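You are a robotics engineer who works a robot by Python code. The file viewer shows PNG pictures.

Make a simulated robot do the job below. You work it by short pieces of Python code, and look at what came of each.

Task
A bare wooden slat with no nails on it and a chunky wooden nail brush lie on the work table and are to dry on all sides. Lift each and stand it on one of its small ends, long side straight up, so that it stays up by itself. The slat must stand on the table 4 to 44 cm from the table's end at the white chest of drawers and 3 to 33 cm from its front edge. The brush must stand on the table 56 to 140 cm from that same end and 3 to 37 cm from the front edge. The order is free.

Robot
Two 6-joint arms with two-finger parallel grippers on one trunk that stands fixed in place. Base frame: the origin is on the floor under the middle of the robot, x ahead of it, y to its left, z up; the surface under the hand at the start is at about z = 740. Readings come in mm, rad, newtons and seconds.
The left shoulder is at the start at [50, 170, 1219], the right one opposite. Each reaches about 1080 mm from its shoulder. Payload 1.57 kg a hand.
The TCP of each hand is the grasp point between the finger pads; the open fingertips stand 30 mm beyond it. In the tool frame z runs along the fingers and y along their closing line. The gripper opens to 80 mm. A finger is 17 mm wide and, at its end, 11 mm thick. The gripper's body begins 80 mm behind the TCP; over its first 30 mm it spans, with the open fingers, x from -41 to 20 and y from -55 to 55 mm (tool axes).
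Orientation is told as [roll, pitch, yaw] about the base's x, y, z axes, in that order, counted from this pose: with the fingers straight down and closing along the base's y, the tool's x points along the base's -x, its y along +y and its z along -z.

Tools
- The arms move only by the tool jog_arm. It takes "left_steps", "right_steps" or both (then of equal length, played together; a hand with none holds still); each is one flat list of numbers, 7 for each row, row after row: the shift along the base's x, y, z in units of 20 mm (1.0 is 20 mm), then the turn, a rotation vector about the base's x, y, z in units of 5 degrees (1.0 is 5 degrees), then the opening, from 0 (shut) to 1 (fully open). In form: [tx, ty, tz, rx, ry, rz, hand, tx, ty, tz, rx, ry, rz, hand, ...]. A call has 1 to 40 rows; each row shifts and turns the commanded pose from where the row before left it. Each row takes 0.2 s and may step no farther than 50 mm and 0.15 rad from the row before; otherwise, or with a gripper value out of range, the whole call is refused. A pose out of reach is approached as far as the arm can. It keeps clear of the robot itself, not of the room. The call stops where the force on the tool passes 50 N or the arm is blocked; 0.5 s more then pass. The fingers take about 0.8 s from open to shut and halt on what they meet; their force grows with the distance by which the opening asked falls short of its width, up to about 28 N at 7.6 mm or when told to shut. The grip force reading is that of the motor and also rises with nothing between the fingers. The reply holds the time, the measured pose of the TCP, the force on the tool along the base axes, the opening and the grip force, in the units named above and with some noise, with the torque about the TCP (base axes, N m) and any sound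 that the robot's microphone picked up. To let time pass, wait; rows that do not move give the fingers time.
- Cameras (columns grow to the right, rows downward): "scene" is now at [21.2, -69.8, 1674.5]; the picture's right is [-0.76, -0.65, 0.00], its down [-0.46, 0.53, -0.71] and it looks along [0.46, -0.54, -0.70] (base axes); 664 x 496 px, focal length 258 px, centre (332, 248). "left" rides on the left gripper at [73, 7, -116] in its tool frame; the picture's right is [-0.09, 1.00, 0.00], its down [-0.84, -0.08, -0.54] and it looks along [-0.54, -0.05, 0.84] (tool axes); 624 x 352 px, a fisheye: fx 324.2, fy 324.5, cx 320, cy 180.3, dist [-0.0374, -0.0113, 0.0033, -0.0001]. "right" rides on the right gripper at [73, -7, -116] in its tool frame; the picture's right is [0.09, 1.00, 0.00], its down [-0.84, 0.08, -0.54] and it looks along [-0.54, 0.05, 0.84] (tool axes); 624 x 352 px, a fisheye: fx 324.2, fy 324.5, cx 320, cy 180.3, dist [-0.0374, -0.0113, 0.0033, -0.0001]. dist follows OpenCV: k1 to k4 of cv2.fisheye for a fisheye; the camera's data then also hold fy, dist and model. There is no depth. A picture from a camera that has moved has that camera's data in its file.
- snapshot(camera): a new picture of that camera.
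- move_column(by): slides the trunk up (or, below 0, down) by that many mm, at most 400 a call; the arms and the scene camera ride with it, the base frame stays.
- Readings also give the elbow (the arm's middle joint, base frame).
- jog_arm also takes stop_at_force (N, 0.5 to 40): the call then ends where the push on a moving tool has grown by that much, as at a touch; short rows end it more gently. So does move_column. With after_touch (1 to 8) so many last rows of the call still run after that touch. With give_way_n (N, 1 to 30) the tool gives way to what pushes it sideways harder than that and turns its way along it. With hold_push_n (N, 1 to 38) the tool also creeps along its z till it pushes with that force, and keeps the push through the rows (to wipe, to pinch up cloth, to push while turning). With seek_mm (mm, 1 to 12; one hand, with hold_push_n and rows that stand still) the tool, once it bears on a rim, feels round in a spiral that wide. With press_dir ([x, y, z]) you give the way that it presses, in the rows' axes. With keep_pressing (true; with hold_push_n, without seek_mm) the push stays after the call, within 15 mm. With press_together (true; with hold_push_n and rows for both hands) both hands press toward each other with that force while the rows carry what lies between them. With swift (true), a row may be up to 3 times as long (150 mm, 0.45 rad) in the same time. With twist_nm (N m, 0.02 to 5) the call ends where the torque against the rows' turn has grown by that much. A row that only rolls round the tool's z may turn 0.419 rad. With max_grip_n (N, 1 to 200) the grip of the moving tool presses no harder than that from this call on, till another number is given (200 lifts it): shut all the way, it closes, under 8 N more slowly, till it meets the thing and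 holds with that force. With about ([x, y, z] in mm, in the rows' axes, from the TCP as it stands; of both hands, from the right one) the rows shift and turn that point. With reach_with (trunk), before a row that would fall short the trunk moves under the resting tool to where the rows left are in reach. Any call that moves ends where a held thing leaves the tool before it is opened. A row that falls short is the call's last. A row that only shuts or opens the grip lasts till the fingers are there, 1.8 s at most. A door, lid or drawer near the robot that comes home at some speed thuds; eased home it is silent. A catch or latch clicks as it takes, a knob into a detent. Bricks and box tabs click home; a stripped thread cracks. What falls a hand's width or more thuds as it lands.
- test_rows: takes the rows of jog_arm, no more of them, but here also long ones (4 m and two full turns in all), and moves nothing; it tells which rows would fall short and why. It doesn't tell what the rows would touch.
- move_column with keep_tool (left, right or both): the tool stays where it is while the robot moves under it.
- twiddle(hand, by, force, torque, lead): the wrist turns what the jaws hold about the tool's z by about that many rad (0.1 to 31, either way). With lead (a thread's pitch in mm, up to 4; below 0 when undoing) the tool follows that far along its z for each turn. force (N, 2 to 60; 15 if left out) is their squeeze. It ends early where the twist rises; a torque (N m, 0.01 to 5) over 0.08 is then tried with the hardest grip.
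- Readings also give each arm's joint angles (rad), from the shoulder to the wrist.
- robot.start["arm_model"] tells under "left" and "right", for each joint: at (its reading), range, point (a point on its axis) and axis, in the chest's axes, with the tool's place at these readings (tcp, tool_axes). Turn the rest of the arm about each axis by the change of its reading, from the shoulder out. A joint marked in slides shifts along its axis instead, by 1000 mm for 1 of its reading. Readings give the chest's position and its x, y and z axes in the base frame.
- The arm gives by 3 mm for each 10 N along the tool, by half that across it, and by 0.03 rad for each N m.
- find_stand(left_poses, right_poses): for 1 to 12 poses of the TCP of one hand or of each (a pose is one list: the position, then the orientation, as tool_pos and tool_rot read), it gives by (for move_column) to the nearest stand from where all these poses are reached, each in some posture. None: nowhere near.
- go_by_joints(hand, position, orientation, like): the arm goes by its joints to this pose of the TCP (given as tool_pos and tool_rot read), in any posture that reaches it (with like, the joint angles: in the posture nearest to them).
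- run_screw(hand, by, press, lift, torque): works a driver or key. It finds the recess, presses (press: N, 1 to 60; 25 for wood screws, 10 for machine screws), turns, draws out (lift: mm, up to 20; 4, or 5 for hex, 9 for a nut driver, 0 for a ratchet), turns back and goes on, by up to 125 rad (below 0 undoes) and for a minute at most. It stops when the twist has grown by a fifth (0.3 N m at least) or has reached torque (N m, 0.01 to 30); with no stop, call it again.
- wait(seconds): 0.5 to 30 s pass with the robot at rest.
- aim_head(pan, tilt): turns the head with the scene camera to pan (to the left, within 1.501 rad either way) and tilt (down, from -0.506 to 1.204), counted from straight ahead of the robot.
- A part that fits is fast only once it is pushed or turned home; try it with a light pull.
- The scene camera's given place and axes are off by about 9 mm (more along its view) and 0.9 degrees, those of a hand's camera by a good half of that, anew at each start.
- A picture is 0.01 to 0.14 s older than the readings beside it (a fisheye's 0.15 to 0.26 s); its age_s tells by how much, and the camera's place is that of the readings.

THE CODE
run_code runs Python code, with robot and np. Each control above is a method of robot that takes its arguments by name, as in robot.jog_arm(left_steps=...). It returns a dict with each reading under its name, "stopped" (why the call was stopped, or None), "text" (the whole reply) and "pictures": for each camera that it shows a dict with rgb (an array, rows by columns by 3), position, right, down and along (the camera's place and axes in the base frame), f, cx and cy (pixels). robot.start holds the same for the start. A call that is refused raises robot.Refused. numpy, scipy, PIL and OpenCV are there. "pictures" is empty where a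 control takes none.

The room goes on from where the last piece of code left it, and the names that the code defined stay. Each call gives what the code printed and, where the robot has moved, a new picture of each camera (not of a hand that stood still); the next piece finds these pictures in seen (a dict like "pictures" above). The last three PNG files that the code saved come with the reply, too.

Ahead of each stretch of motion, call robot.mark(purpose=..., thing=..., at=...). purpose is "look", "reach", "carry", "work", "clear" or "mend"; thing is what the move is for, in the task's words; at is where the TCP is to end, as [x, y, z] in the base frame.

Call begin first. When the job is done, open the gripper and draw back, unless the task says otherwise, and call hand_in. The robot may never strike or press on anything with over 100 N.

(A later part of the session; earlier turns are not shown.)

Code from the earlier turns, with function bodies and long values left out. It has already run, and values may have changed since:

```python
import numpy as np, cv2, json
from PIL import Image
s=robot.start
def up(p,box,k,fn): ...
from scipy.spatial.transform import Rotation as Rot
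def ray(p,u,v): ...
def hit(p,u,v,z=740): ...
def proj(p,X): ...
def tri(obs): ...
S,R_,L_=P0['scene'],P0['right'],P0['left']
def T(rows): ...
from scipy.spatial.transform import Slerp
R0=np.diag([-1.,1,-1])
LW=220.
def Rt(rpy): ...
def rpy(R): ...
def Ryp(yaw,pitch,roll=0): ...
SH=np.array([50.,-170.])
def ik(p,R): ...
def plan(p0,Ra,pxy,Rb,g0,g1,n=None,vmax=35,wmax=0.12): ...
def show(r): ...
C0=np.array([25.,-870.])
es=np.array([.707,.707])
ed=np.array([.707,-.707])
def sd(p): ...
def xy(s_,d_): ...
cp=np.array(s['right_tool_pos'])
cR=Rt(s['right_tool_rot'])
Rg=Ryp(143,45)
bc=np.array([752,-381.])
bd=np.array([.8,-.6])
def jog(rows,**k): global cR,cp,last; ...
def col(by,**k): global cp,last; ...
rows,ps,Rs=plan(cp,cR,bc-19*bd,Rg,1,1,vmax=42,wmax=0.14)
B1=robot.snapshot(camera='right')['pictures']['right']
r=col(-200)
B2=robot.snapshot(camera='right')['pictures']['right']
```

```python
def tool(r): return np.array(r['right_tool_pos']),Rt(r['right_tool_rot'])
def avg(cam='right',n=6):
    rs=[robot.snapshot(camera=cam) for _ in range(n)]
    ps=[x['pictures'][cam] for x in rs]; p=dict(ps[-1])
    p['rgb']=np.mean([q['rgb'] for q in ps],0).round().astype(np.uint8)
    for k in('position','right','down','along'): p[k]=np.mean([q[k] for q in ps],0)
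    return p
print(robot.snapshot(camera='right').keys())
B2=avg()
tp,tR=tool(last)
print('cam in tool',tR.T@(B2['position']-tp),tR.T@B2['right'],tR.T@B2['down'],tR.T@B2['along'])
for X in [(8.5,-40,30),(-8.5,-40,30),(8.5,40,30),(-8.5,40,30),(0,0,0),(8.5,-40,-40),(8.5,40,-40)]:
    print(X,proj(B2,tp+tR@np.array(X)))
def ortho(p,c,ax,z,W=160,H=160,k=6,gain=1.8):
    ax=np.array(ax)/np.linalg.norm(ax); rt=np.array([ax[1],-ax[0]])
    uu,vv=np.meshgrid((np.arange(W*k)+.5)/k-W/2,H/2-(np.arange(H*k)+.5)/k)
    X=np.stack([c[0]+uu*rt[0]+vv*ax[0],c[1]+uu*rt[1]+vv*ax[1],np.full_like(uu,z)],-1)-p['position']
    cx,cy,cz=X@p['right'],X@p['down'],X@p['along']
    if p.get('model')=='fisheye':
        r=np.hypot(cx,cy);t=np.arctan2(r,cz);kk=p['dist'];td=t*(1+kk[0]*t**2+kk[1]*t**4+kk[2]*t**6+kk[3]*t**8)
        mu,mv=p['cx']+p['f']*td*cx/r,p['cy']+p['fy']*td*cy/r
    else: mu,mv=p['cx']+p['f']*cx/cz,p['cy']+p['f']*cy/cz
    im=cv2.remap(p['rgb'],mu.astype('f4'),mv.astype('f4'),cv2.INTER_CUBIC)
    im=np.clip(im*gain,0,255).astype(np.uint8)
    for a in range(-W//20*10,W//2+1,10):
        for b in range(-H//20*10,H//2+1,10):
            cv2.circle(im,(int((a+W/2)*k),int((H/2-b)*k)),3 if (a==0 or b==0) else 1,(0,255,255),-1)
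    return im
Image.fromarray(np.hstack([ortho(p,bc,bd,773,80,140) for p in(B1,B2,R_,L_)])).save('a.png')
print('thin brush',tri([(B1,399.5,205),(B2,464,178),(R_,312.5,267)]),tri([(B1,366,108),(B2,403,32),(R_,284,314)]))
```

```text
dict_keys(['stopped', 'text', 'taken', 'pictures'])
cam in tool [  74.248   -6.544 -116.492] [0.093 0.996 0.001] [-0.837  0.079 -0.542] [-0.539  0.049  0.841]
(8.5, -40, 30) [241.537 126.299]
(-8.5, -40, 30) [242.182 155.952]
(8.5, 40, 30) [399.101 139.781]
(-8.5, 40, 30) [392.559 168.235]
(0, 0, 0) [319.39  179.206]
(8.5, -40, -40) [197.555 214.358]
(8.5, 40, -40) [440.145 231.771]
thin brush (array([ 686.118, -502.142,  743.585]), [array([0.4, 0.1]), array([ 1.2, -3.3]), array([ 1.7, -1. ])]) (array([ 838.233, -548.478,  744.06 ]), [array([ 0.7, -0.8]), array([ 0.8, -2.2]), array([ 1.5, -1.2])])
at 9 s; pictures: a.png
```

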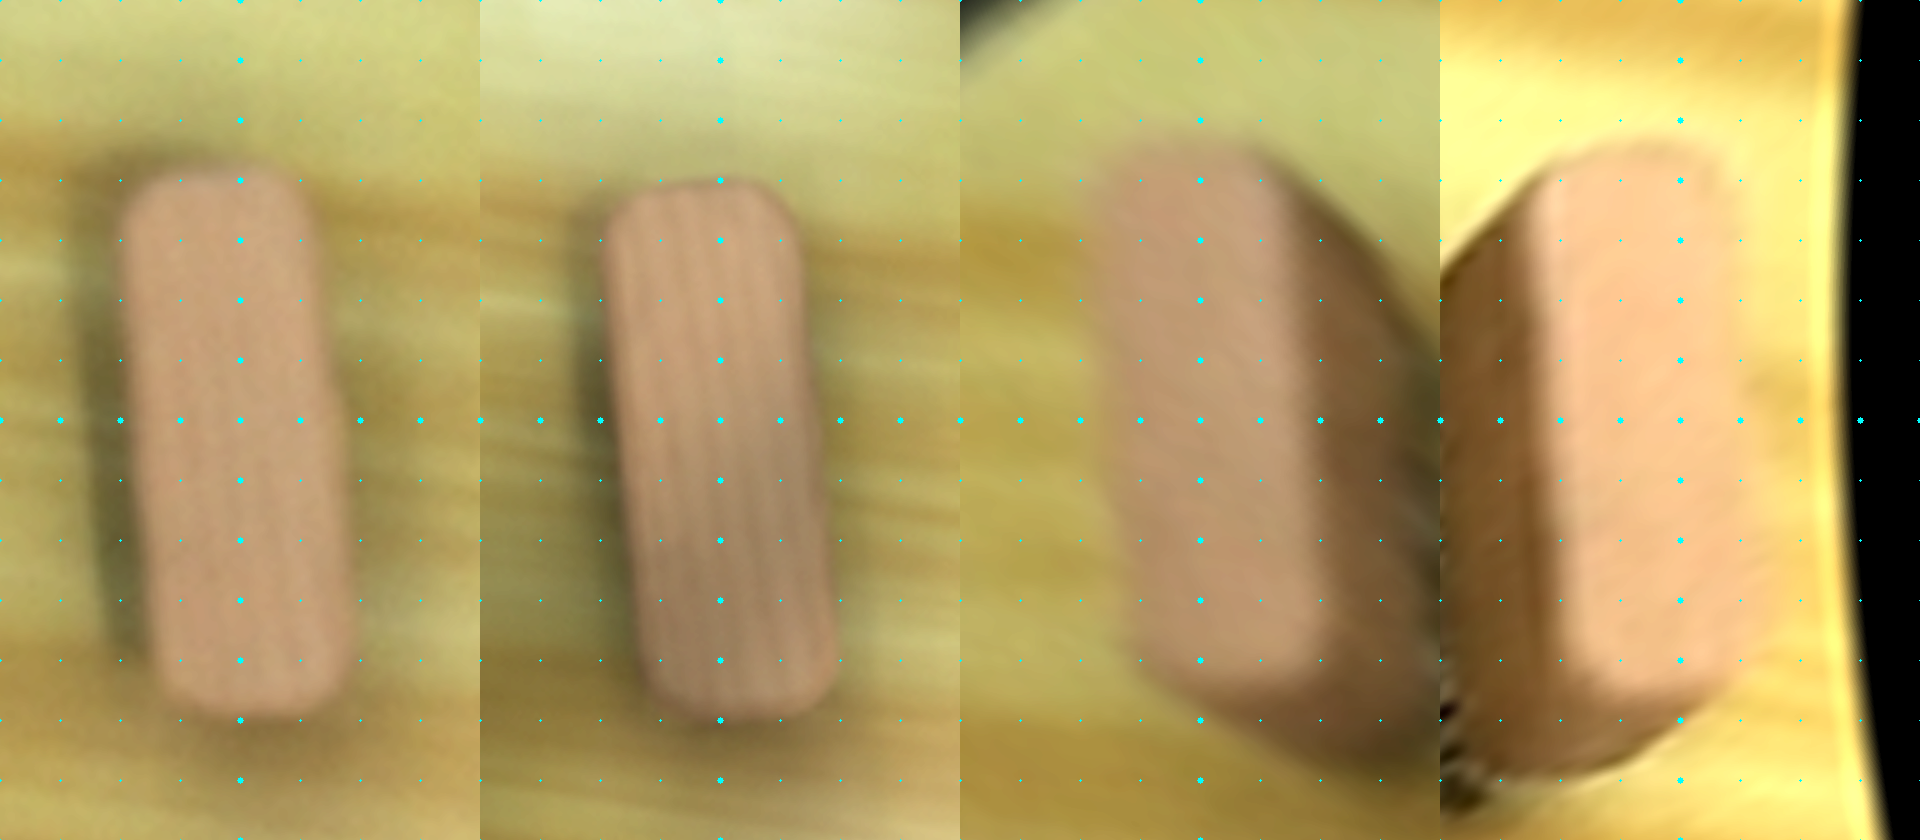

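```python
from scipy.optimize import least_squares
cc=np.array([760,-560.])
ims=[ortho(p,cc,ed,743,420,320,2,1.8) for p in (R_,B1,B2)]
Image.fromarray(np.hstack(ims[:2])).save('a.png'); Image.fromarray(ims[2]).save('b.png')
def crops(items,fn,h=14,k=12,gain=1.8):
    out=[]
    for p,u,v in items:
        M=np.array([[1/k,0,u-h+.5/k],[0,1/k,v-h+.5/k]],np.float32)
        im=cv2.warpAffine(p['rgb'],M,(2*h*k,2*h*k),flags=cv2.INTER_CUBIC|cv2.WARP_INVERSE_MAP)
        im=np.clip(im*gain,0,255).astype(np.uint8); cv2.circle(im,(h*k,h*k),3,(255,0,0),-1); out.append(im)
    while len(out)%5: out.append(out[0]*0)
    Image.fromarray(np.vstack([np.hstack(out[i:i+5]) for i in range(0,len(out),5)])).save(fn)
crops([(R_,312.5,267),(B1,399.5,205),(B2,464,178),(R_,284,314),(B1,366,108),(B2,403,32),(R_,264,292),(B1,412,134),(B2,471,72),(B1,509,170),(B2,586,135),(R_,119,187.5),(B1,559.5,175),(R_,78,68),(B1,598,237.5),(B2,246,140.5),(B2,247,166),(B2,400.4,152.5),(B2,394.2,177)],'c.png')
```

```text
at 9 s; pictures: a.png, b.png, c.png
```

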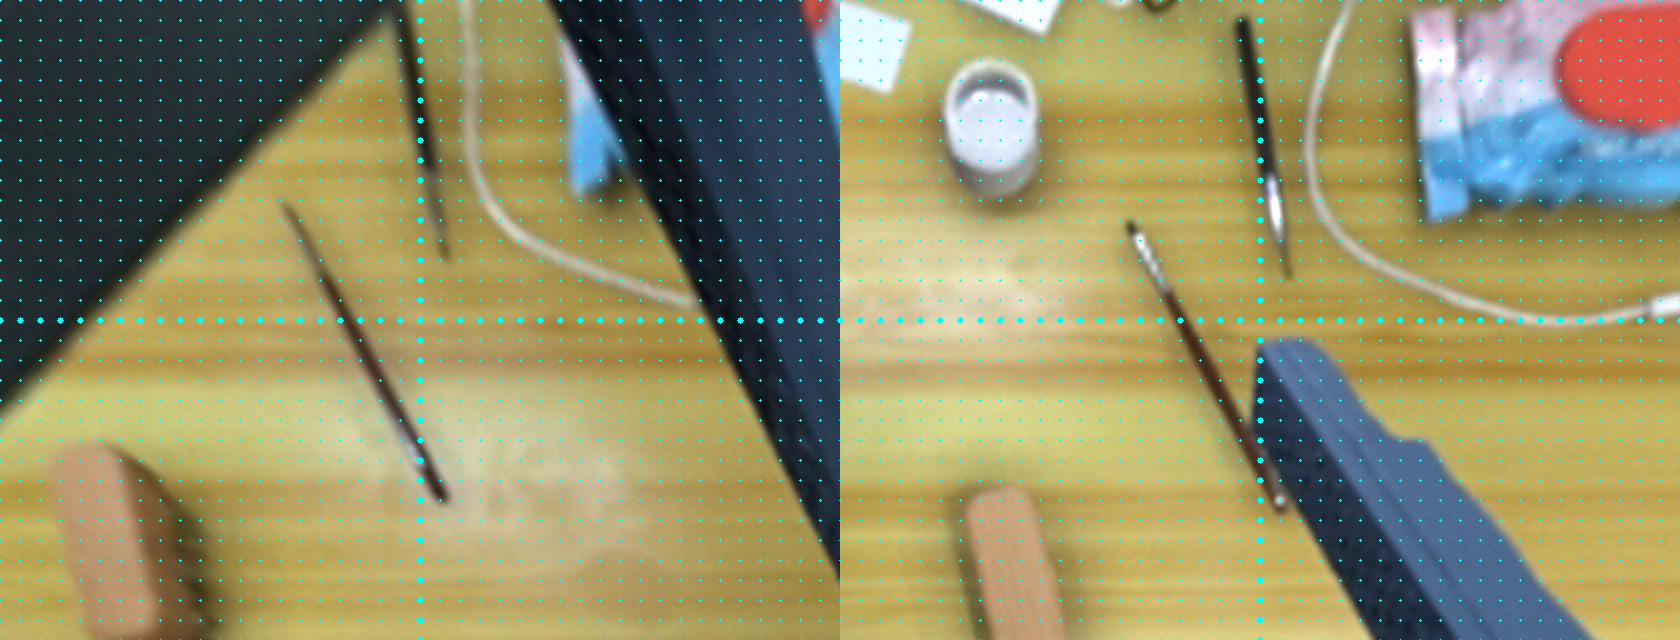

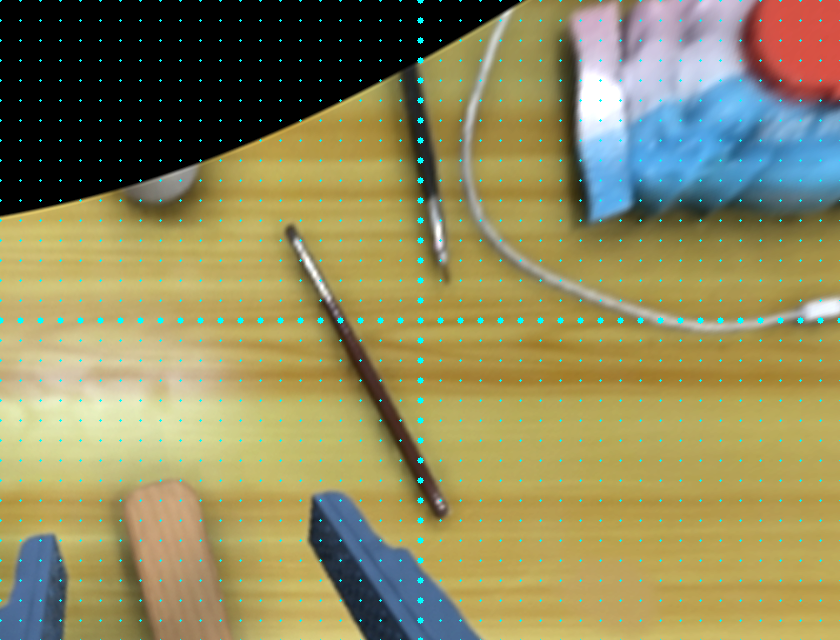

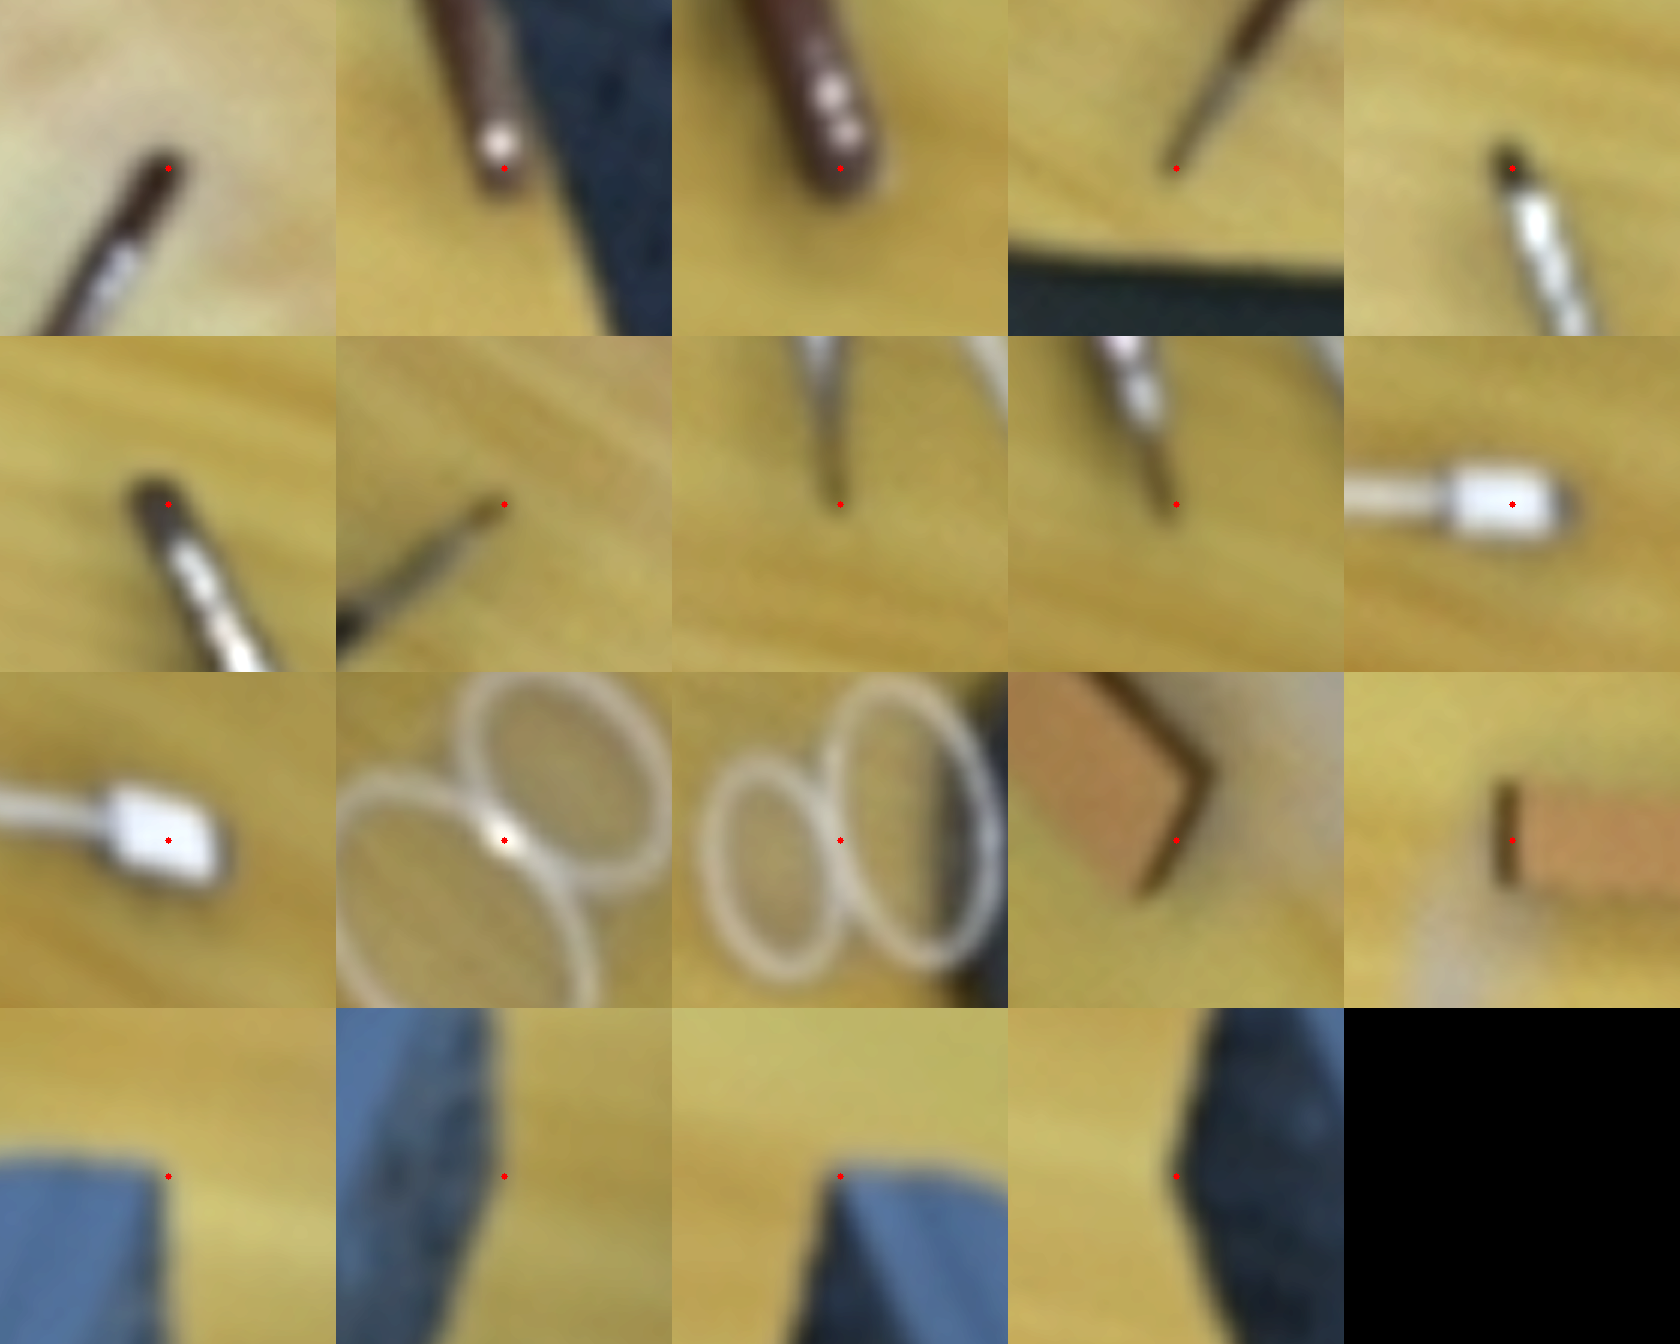

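```python
def fix(p,x):
    q=dict(p); A=np.c_[p['right'],p['down'],p['along']]
    q['position']=p['position']+A@x[:3]; A2=A@Rot.from_rotvec(x[3:6]).as_matrix()
    q['right'],q['down'],q['along']=A2.T; return q
feats=[([(R_,312.4,266.8),(B1,399.3,205.5),(B2,463.8,178)],3.5),
([(R_,283.8,314.2),(B1,365.5,106.6),(B2,401.6,30.8)],3.5),
([(R_,263.5,291.7),(B1,411.6,134),(B2,470.2,73)],3.5),
([(B1,508.3,169.8),(B2,585.5,134.5)],5),
([(R_,118.7,187.2),(B1,559,174.8)],1.5),
([(R_,78,67.5),(B1,597.5,237)],3)]
tips=[((1,-40),(245.5,139.5)),((-1,-40),(246.7,166)),((1,40),(399.5,151.7)),((-1,40),(393.7,177.5))]
camT=dict(B2); camT.update(position=np.array([73.3,-6.8,-116.3]),right=np.array([.0932,.9956,0]),down=np.array([-.8374,.0784,-.541]),along=np.array([-.5386,.0504,.841]))
def res(v):
    x=v[:6]; zt=v[6]; hw=v[7]; tz=v[8]; out=[*(x[:3]/3.5),*(x[3:]/0.006),(zt-740)/5,(hw-8)/1,(tz-30)/1]
    for i,(ob,h) in enumerate(feats):
        X=v[9+3*i:12+3*i]; out.append((X[2]-zt-h)/1.0)
        for p,u,w in ob: out+=list((proj(fix(p,x),X)-[u,w])/0.6)
    for (a,b),uv in tips: out+=list((proj(fix(camT,x),[a*hw,b,tz])-uv)/0.7)
    return np.array(out)
v0=np.r_[np.zeros(6),740,8,30,np.concatenate([tri(o)[0] for o,h in feats])]
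sol=least_squares(res,v0); XC=sol.x[:6]
print(sol.x[:9],np.degrees(XC[3:]),np.sqrt(np.diag(np.linalg.inv(sol.jac.T@sol.jac)))[:9]); print(sol.x[9:].reshape(-1,3)); print(sol.fun.round(1))
Image.fromarray(np.hstack([ortho(p,bc,bd,771,100,140,5) for p in(fix(B1,XC),fix(B2,XC),fix(R_,XC))])).save('a.png')
```

```text
[ -2.115  -6.822  -4.23   -0.003   0.005   0.004 739.323   7.939  30.558] [-0.167  0.291  0.209] [0.37  0.688 1.04  0.002 0.002 0.003 1.497 0.209 0.881]
[[ 687.882 -505.354  741.465]
 [ 845.298 -553.059  742.245]
 [ 768.706 -591.524  742.062]
 [ 622.09  -715.914  744.195]
 [ 543.388 -830.677  744.321]
 [ 346.673 -873.699  741.625]]
[-0.6 -1.9 -1.2 -0.5  0.8  0.6 -0.1 -0.1  0.6 -1.4 -0.2  1.8  0.4  1.2
  0.1 -0.2 -0.6 -0.3  1.4 -0.3 -0.   0.3  0.5 -0.8  0.7  0.6  0.3 -0.2
  0.4 -0.  -0.1 -0.5 -0.4  0.5  0.2  3.5  0.8 -3.9 -2.8 -3.  -0.7  0.2
  0.6  1.3  0.7  0.1 -0.1 -0.7  0.2  0.2  0.3 -0.2 -0.1]
at 9 s; pictures: a.png
```

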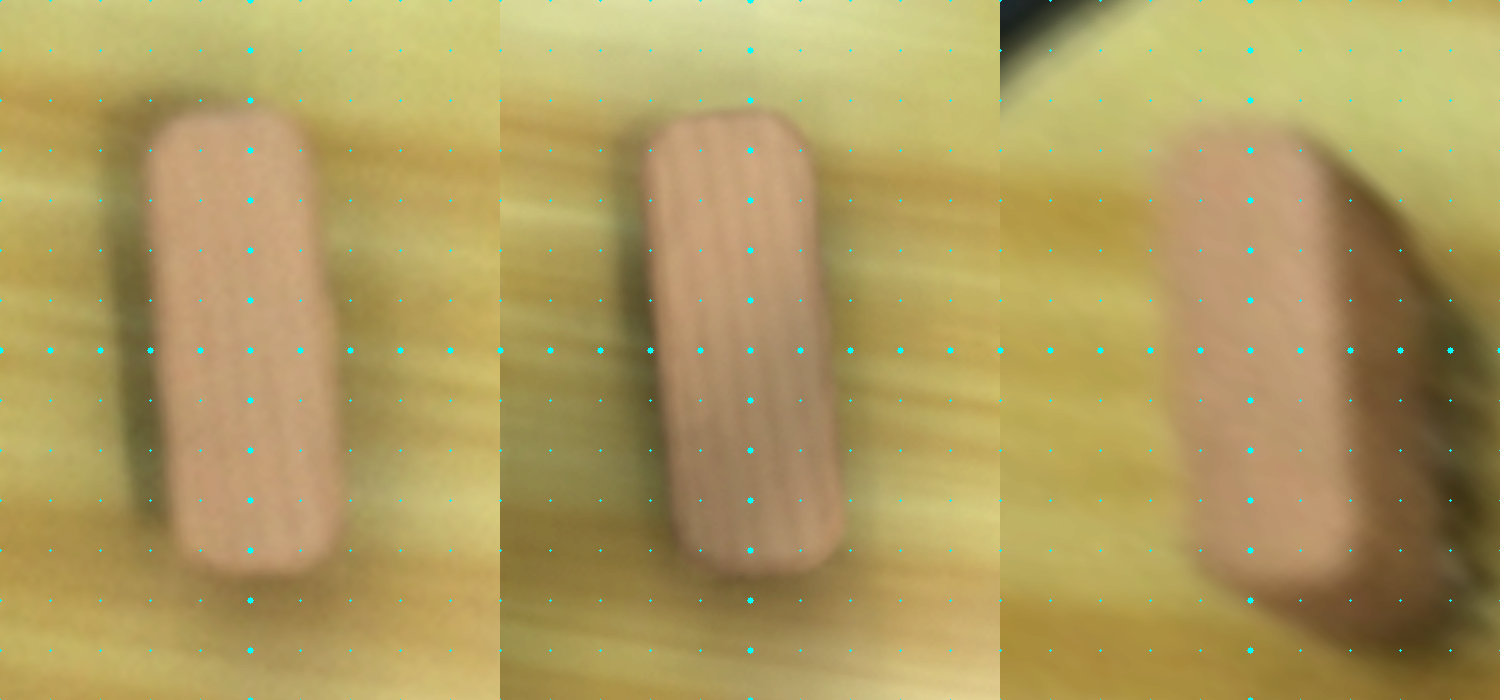

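```python
del feats[4]
v0=np.r_[np.zeros(6),740,8,30,np.concatenate([tri(o)[0] for o,h in feats])]
sol=least_squares(res,v0); XC=sol.x[:6]; print(sol.x[:9],np.abs(sol.fun).max())
bc2=bc+1.3*bd+1.2*np.array([.6,.8]); hb=-32.1; bd2=np.array([np.cos(np.radians(hb)),np.sin(np.radians(hb))])
cp=np.array([735.3,-368.4,862.0])
Rg=Ryp(180+hb,45); g=bc2-17*bd2
rows,ps,Rs=plan(cp,cR,g,Rg,1,0.75,n=3)
robot.mark(purpose='reach',thing='wooden nail brush',at=[float(g[0]),float(g[1]),774.])
jog(rows); col(774-cp[2])
B3=avg(); up(B3,(0,0,624,352),2,'a.png')
Image.fromarray(np.hstack([ortho(fix(p,XC),bc2,bd2,773,100,140,5) for p in(B1,B2,B3)])).save('b.png')
```

```text
[ -2.239  -6.447  -4.857  -0.003   0.006   0.003 738.135   7.936  29.788] 1.8421131152770636
{'stopped': None, 'time': 10.1, 'left_tool_pos': [794.0, 170.2, 797.2], 'left_wrist_force': [0.2, -0.5, -0.7], 'right_tool_pos': [737.9, -371.9, 862.8], 'right_tool_rot': [0.0, 0.788, 2.583], 'right_wrist_force': [0.3, 0.6, 0.6], 'right_ft_torque': [0.0, 0.0, -0.01], 'right_opening': 59.9, 'right_grip_force': 0.1, 'right_joint angles': [0.211, 0.0, 0.084, 0.084, -0.33, -0.84, -2.667], 'right_elbow': [507.7, -264.9, 1020.2], 'chest position': [0.9, 0.6, 1018.5]}
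cmd [ 739.359 -371.786  862.   ] [0.    0.785 2.581]
{'stopped': None, 'time': 11.6, 'left_tool_pos': [793.9, 169.7, 709.1], 'left_wrist_force': [0.3, -0.2, -1.2], 'right_tool_pos': [738.7, -371.6, 774.6], 'right_tool_rot': [0.0, 0.785, 2.583], 'right_wrist_force': [-0.2, -0.1, 0.9], 'right_ft_torque': [0.04, 0.01, 0.05], 'right_opening': 59.9, 'right_grip_force': 0.1, 'right_joint angles': [0.211, 0.0, 0.084, 0.084, -0.328, -0.843, -2.667], 'right_elbow': [506.6, -268.2, 931.1], 'chest position': [0.4, -0.7, 931.2]}
cmd [ 739.359 -371.786  774.   ] [0.    0.785 2.581]
at 12 s; pictures: scene, right, left, a.png, b.png
```

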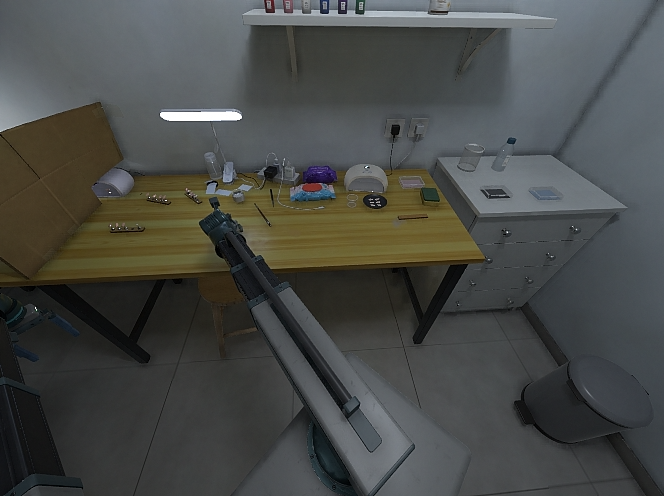

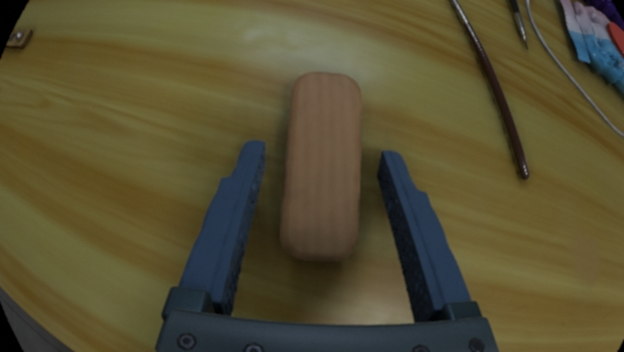

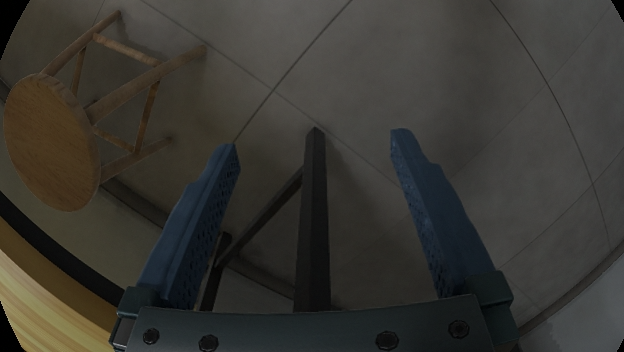

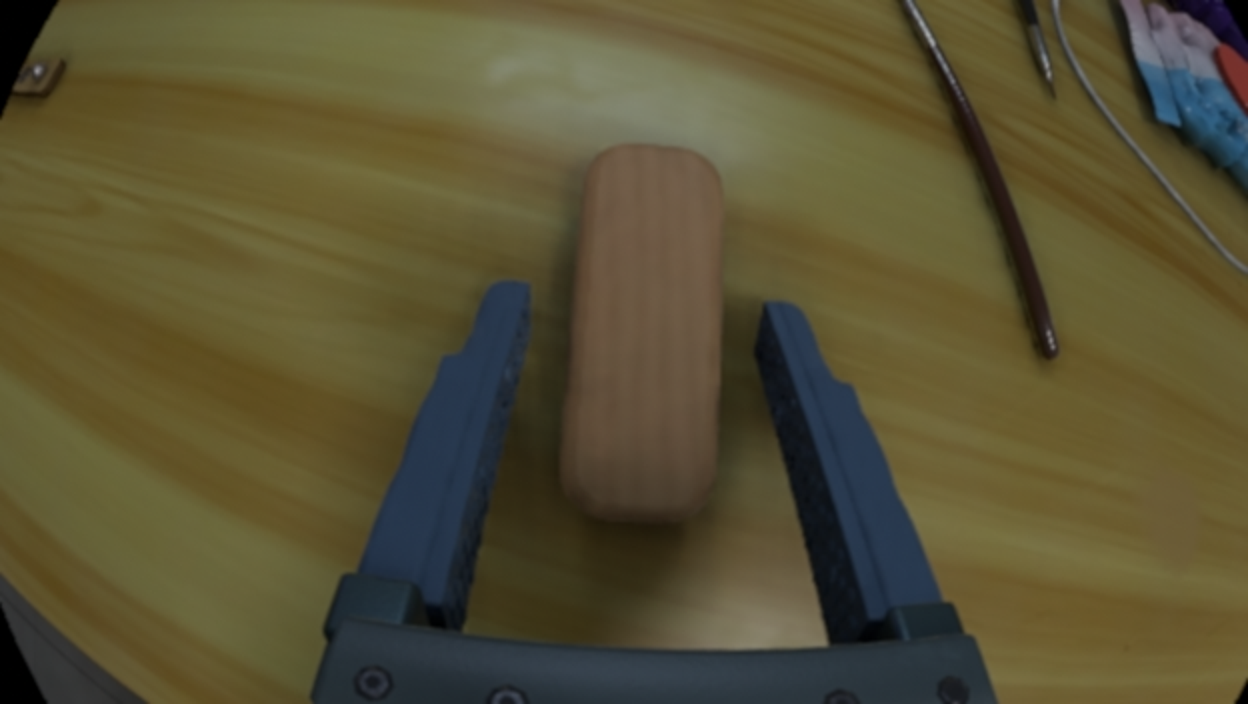

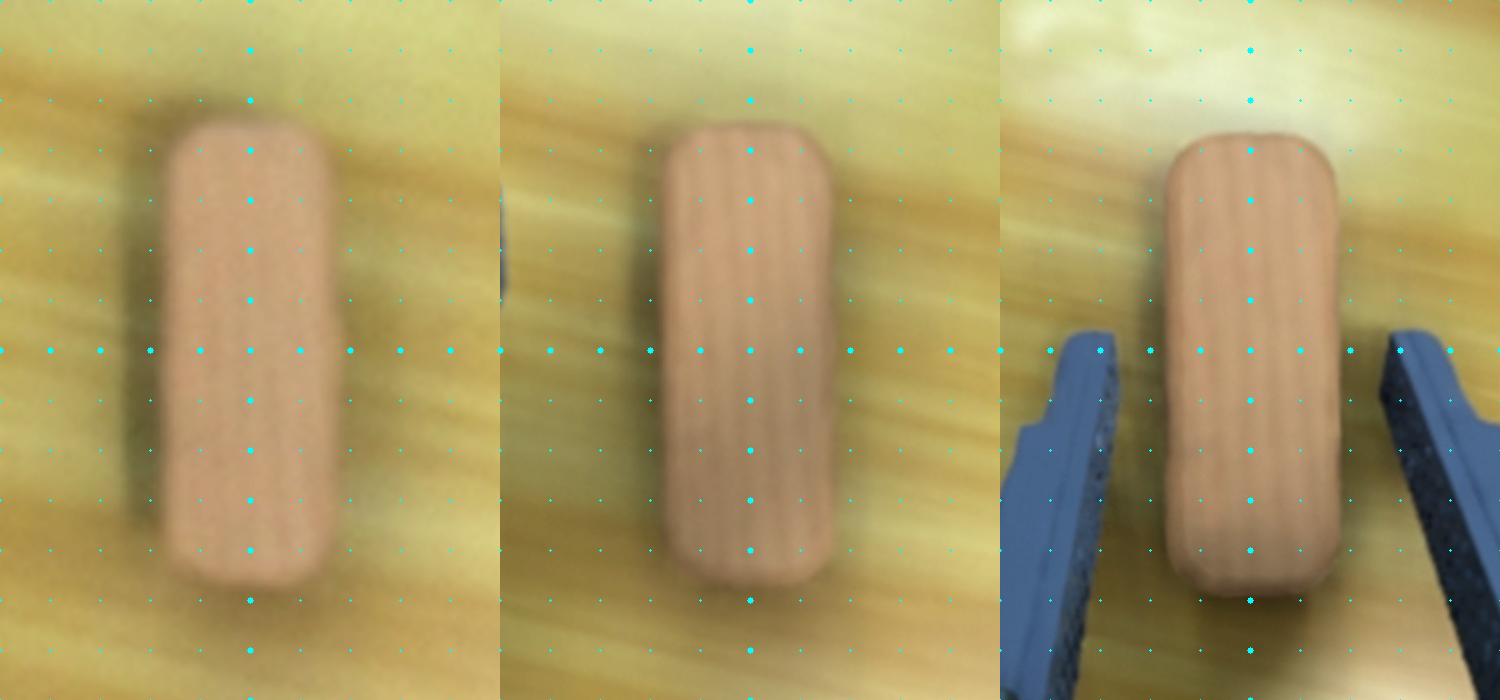

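```python
r=jog([[0,0,0,0,0,0,0]],max_grip_n=22)
G1=tool(r)
B4=avg(); up(B4,(0,0,624,352),2,'a.png')
Image.fromarray(np.hstack([ortho(fix(p,XC),bc2,bd2,773,100,140,5) for p in(B3,B4)])).save('b.png')
# plan the turn
def brush_pts(): return np.array([[*(bc2+a*bd2+b*np.array([-bd2[1],bd2[0]])),z] for a in(-48,44.5) for b in(-17,17) for z in(740,774)])
BT=(brush_pts()-G1[0])@G1[1]
for hd in (47,35,20):
    Rp=Ryp(hd,-45); h=np.array([np.cos(np.radians(hd)),np.sin(np.radians(hd))])
    rows,ps,Rs=plan(cp,cR,xy(860,150)-10*h,Rp,0,0)
    print(hd,len(rows),'lowest',min((p+BT@R.T)[:,2].min() for p,R in zip(ps,Rs)),(ps[-1]+BT@Rs[-1].T)[:,2].min())
    for p,R in list(zip(ps,Rs))[::5]+[(ps[-1],Rs[-1])]: print(p,ik(p,R))
    T(rows)
```

```text
{'stopped': None, 'time': 12.7, 'left_tool_pos': [792.7, 170.2, 710.3], 'left_wrist_force': [-0.7, 0.4, 0.4], 'right_tool_pos': [739.1, -372.0, 774.5], 'right_tool_rot': [0.003, 0.787, 2.584], 'right_wrist_force': [0.7, 0.4, 2.1], 'right_mean force': [0.02, 0.15, 0.5], 'right_ft_torque': [0.05, -0.01, 0.01], 'right_opening': 35.2, 'right_grip_force': 20.4, 'right_joint angles': [0.211, 0.0, 0.084, 0.084, -0.33, -0.841, -2.667], 'right_elbow': [508.4, -268.6, 933.8], 'chest position': [0.4, -0.6, 930.7]}
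cmd [ 739.359 -371.786  774.   ] [0.    0.785 2.581]
47 26 lowest 655.535013993158 712.385852149805
[ 739.359 -371.786  774.   ] [  12.059  570.16   -18.916  -48.372 -152.712  929.563]
[ 724.253 -381.555  754.148] [  14.432  578.14   -11.86   -54.561 -145.254  929.563]
[ 704.757 -383.807  730.837] [  18.435  594.482    1.216  -64.623 -131.282  929.563]
[ 699.315 -373.901  728.039] [  22.881  617.393   17.777  -74.144 -112.675  929.563]
[ 713.191 -368.986  748.978] [ 26.569 640.808  33.307 -79.167 -93.976 929.563]
[ 730.113 -374.239  771.283] [ 28.752 656.842  43.094 -80.142 -81.375 929.563]
[ 732.25  -375.344  774.   ] [ 28.981 658.628  44.134 -80.137 -79.987 929.563]
every row is in reach
35 27 lowest 660.7148257542012 712.385852149805
[ 739.359 -371.786  774.   ] [  12.059  570.16   -18.916  -48.372 -152.712  929.563]
[ 724.396 -379.478  757.029] [  14.076  574.335  -12.789  -53.533 -143.721  929.563]
[ 705.243 -380.278  736.154] [  17.538  583.348   -0.904  -61.551 -127.767  929.563]
[ 698.91  -370.385  731.416] [  21.549  596.923   14.695  -68.612 -107.536  929.563]
[ 710.659 -365.281  748.032] [ 25.088 611.98   29.634 -71.68  -87.538 929.563]
[ 726.722 -371.085  768.741] [ 27.401 623.547  39.571 -71.503 -73.284 929.563]
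[ 730.878 -373.766  774.   ] [ 27.897 626.219  41.675 -71.207 -70.105 929.563]
every row is in reach
20 29 lowest 668.3748906894051 712.385852149805
[ 739.359 -371.786  774.   ] [  12.059  570.16   -18.916  -48.372 -152.712  929.563]
[ 726.163 -376.74   761.125] [  13.535  570.858  -14.24   -52.176 -142.257  929.563]
[ 709.082 -376.214  744.165] [  16.1    572.982   -4.735  -57.737 -124.393  929.563]
[ 701.548 -367.103  737.233] [  19.229  577.167    8.424  -62.1   -102.35   929.563]
[ 709.034 -361.017  747.228] [ 22.238 582.9    21.713 -63.138 -80.383 929.563]
[ 722.379 -365.569  764.394] [ 24.505 588.375  31.428 -61.624 -63.151 929.563]
[ 729.673 -371.45   774.   ] [ 25.517 591.154  35.506 -60.299 -55.222 929.563]
every row is in reach
at 13 s; pictures: scene, right, a.png, b.png
```

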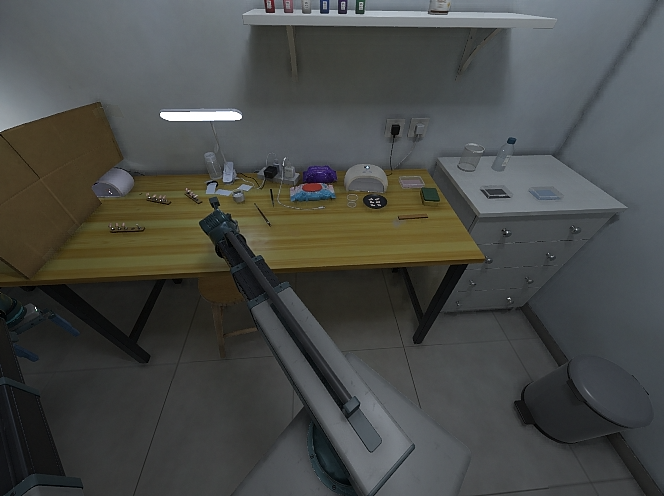

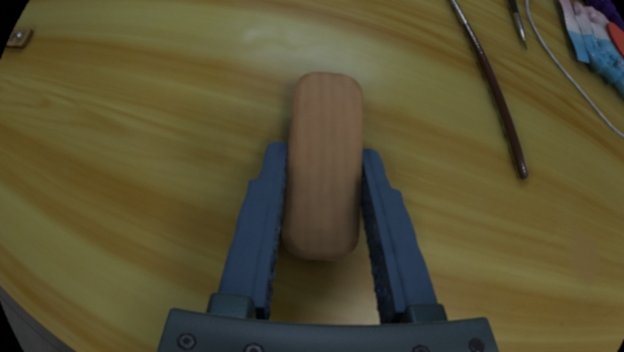

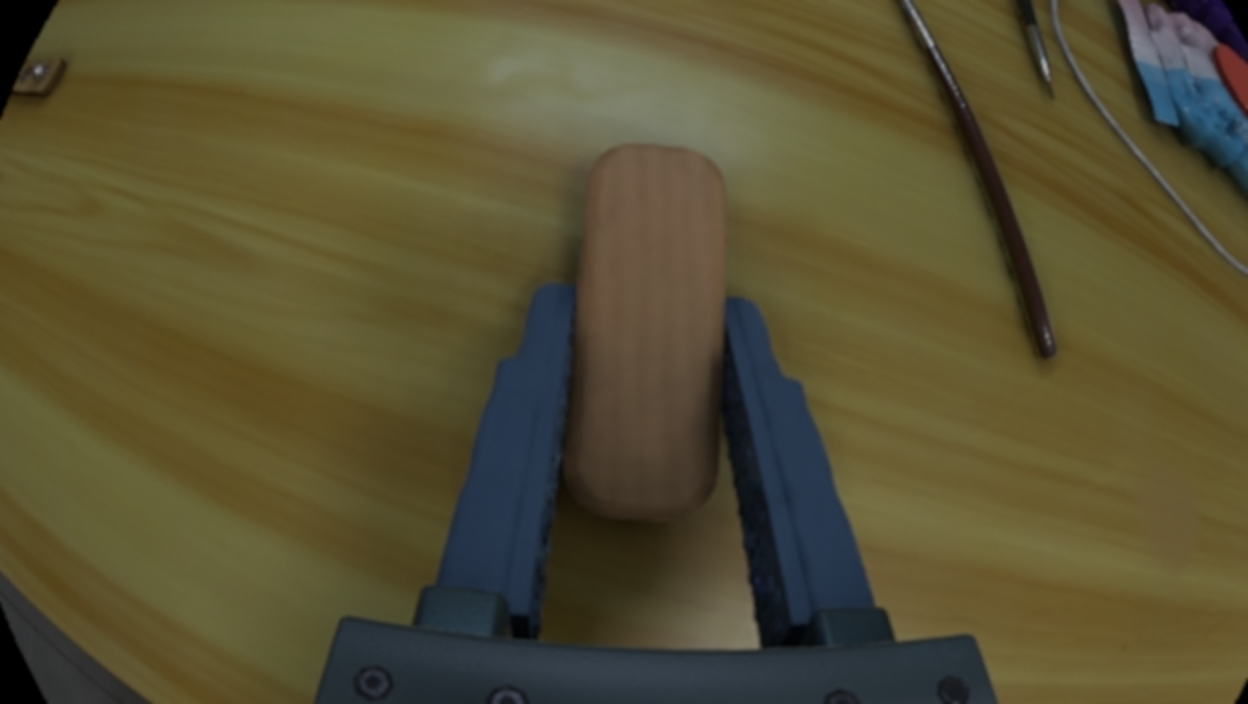

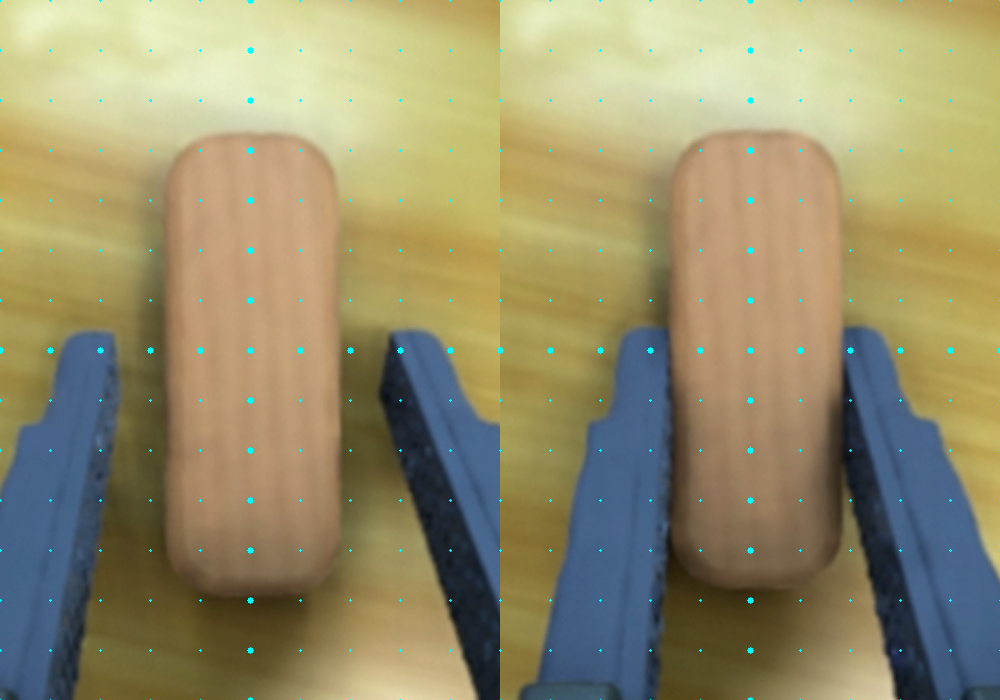

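```python
hd=47; h=np.array([np.cos(np.radians(hd)),np.sin(np.radians(hd))]); Rp=Ryp(hd,-45); pl=xy(860,150)-10*h
robot.mark(purpose='carry',thing='wooden nail brush',at=[float(pl[0]),float(pl[1]),801.])
r=col(115)
assert r['stopped'] is None and r['right_opening']>30
rows,ps,Rs=plan(cp,cR,pl,Rp,0,0,wmax=0.135)
r=jog(rows)
B5=avg()
Image.fromarray(np.hstack([cv2.resize(p['rgb'][40:300,240:410],None,fx=4,fy=4,interpolation=cv2.INTER_CUBIC) for p in(B4,B5)])).save('a.png')
```

```text
{'stopped': None, 'time': 14.6, 'left_tool_pos': [793.3, 170.4, 823.7], 'left_wrist_force': [-1.0, -0.4, -0.2], 'right_tool_pos': [738.3, -372.1, 889.7], 'right_tool_rot': [0.002, 0.784, 2.583], 'right_wrist_force': [-0.8, 0.2, -0.8], 'right_ft_torque': [-0.04, -0.02, 0.0], 'right_opening': 35.2, 'right_grip_force': 20.2, 'right_joint angles': [0.211, 0.0, 0.084, 0.084, -0.33, -0.843, -2.667], 'right_elbow': [506.6, -270.2, 1045.4], 'chest position': [1.5, 0.2, 1045.7]}
cmd [ 739.359 -371.786  889.   ] [0.    0.785 2.581]
{'stopped': None, 'time': 20.2, 'left_tool_pos': [793.2, 170.1, 823.8], 'left_wrist_force': [-0.1, 0.1, -0.5], 'right_tool_pos': [732.0, -374.7, 888.6], 'right_tool_rot': [0.001, -0.782, 0.821], 'right_wrist_force': [0.1, 0.3, -0.9], 'right_ft_torque': [-0.05, 0.04, 0.0], 'right_opening': 35.2, 'right_grip_force': 19.9, 'right_joint angles': [0.506, 0.0, 0.127, 0.127, 0.768, -1.4, -1.398], 'right_elbow': [538.1, -439.8, 1047.2], 'chest position': [1.5, -0.1, 1045.8]}
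cmd [ 732.25  -375.344  889.   ] [-0.    -0.785  0.82 ]
at 20 s; pictures: scene, right, left, a.png
```

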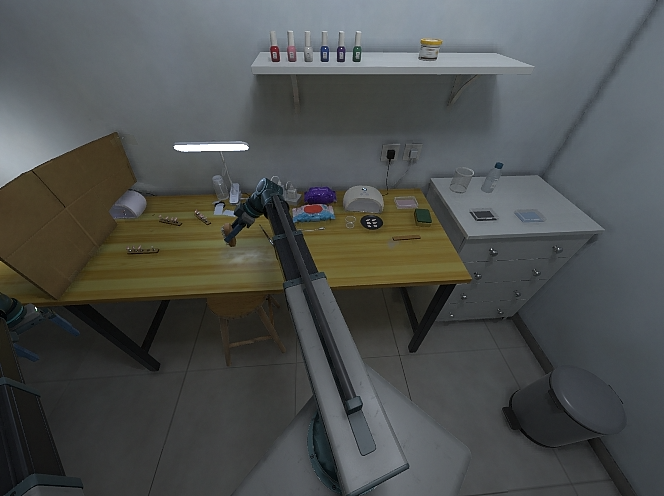

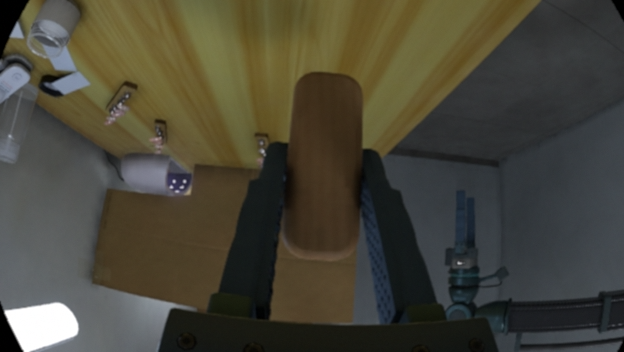

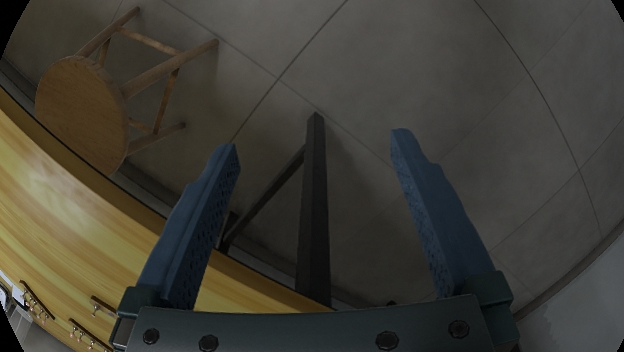

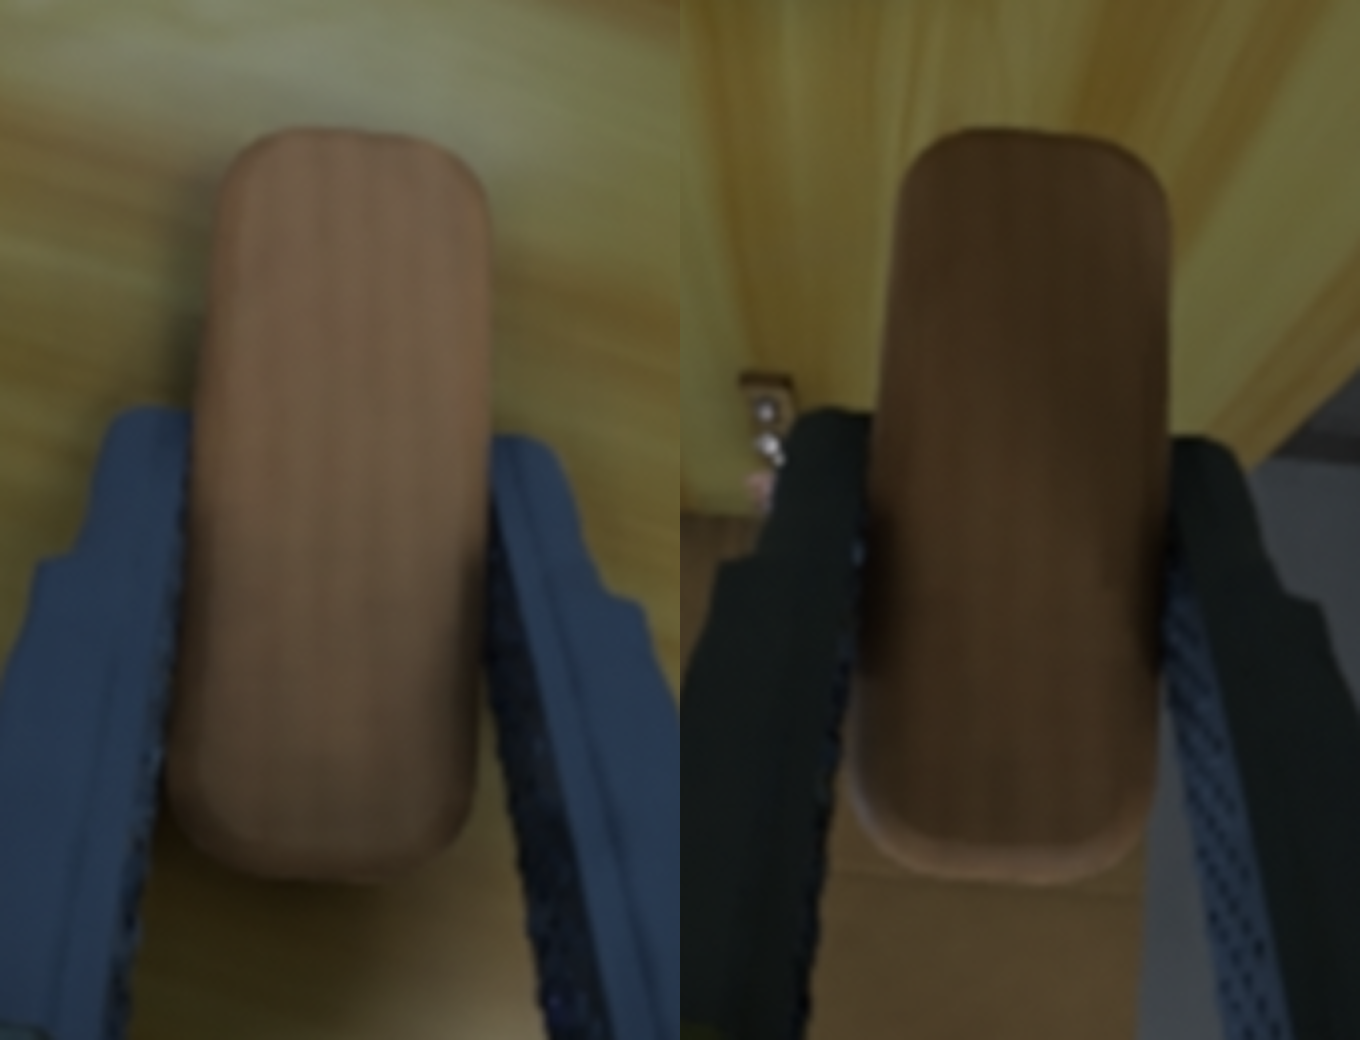

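```python
r=col(-81)
r=col(-9,stop_at_force=2.5)
print(r['text'])
B6=avg(); up(B6,(0,0,624,352),2,'a.png')
```

```text
{'stopped': None, 'time': 21.7, 'left_tool_pos': [792.3, 171.0, 744.4], 'left_wrist_force': [0.1, -0.8, 0.2], 'right_tool_pos': [732.1, -375.3, 806.9], 'right_tool_rot': [0.001, -0.787, 0.821], 'right_wrist_force': [0.1, 0.2, -0.4], 'right_ft_torque': [-0.03, -0.02, -0.01], 'right_opening': 35.2, 'right_grip_force': 20.4, 'right_joint angles': [0.506, 0.0, 0.129, 0.129, 0.771, -1.4, -1.398], 'right_elbow': [538.4, -441.3, 964.7], 'chest position': [1.1, 0.5, 964.4]}
cmd [ 732.25  -375.344  808.   ] [-0.    -0.785  0.82 ]
{'stopped': 'the force on the tool changed by as much as was asked; the commanded pose is now the measured one', 'time': 22.8, 'left_tool_pos': [793.3, 170.5, 739.8], 'left_wrist_force': [-0.2, -0.3, -0.1], 'right_tool_pos': [732.7, -375.1, 805.3], 'right_tool_rot': [-0.002, -0.787, 0.821], 'right_wrist_force': [0.1, -0.8, 0.7], 'right_ft_torque': [-0.04, 0.0, -0.01], 'right_opening': 35.2, 'right_grip_force': 20.1, 'right_joint angles': [0.506, 0.0, 0.129, 0.129, 0.771, -1.398, -1.398], 'right_elbow': [537.9, -439.7, 961.9], 'chest position': [1.3, -0.2, 959.6]}
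cmd [ 732.25  -375.344  799.   ] [-0.    -0.785  0.82 ]
time: 22.8
left_tool_pos: [793.3, 170.5, 739.8]
left_tool_rot: [0.002, 0.001, -0.001]
left_wrist_force: [-0.2, -0.3, -0.1]
left_ft_torque: [-0.01, 0.0, 0.0]
left_opening: 79.8
left_grip_force: 0.1
left_joint angles: [0.0, 0.0, 0.159, 0.183, 0.0, -1.571, 0.0]
left_elbow: [692.1, 169.6, 962.5]
right_tool_pos: [732.7, -375.1, 805.3]
right_tool_rot: [-0.002, -0.787, 0.821]
right_wrist_force: [0.1, -0.8, 0.7]
right_ft_torque: [-0.04, 0.0, -0.01]
right_opening: 35.2
right_grip_force: 20.1
right_joint angles: [0.506, 0.0, 0.129, 0.129, 0.771, -1.398, -1.398]
right_elbow: [537.9, -439.7, 961.9]
trunk travel left (down, up): [-466.0, 504.0]
chest position: [1.3, -0.2, 959.6]
chest axes: [[1.0, 0.0, -0.0015], [0.0, 1.0, 0.0004], [0.0015, -0.0004, 1.0]]
head pan, tilt: [-0.86, 0.775]
stopped: the force on the tool changed by as much as was asked; the commanded pose is now the measured one
at 23 s; pictures: scene, right, left, a.png
```

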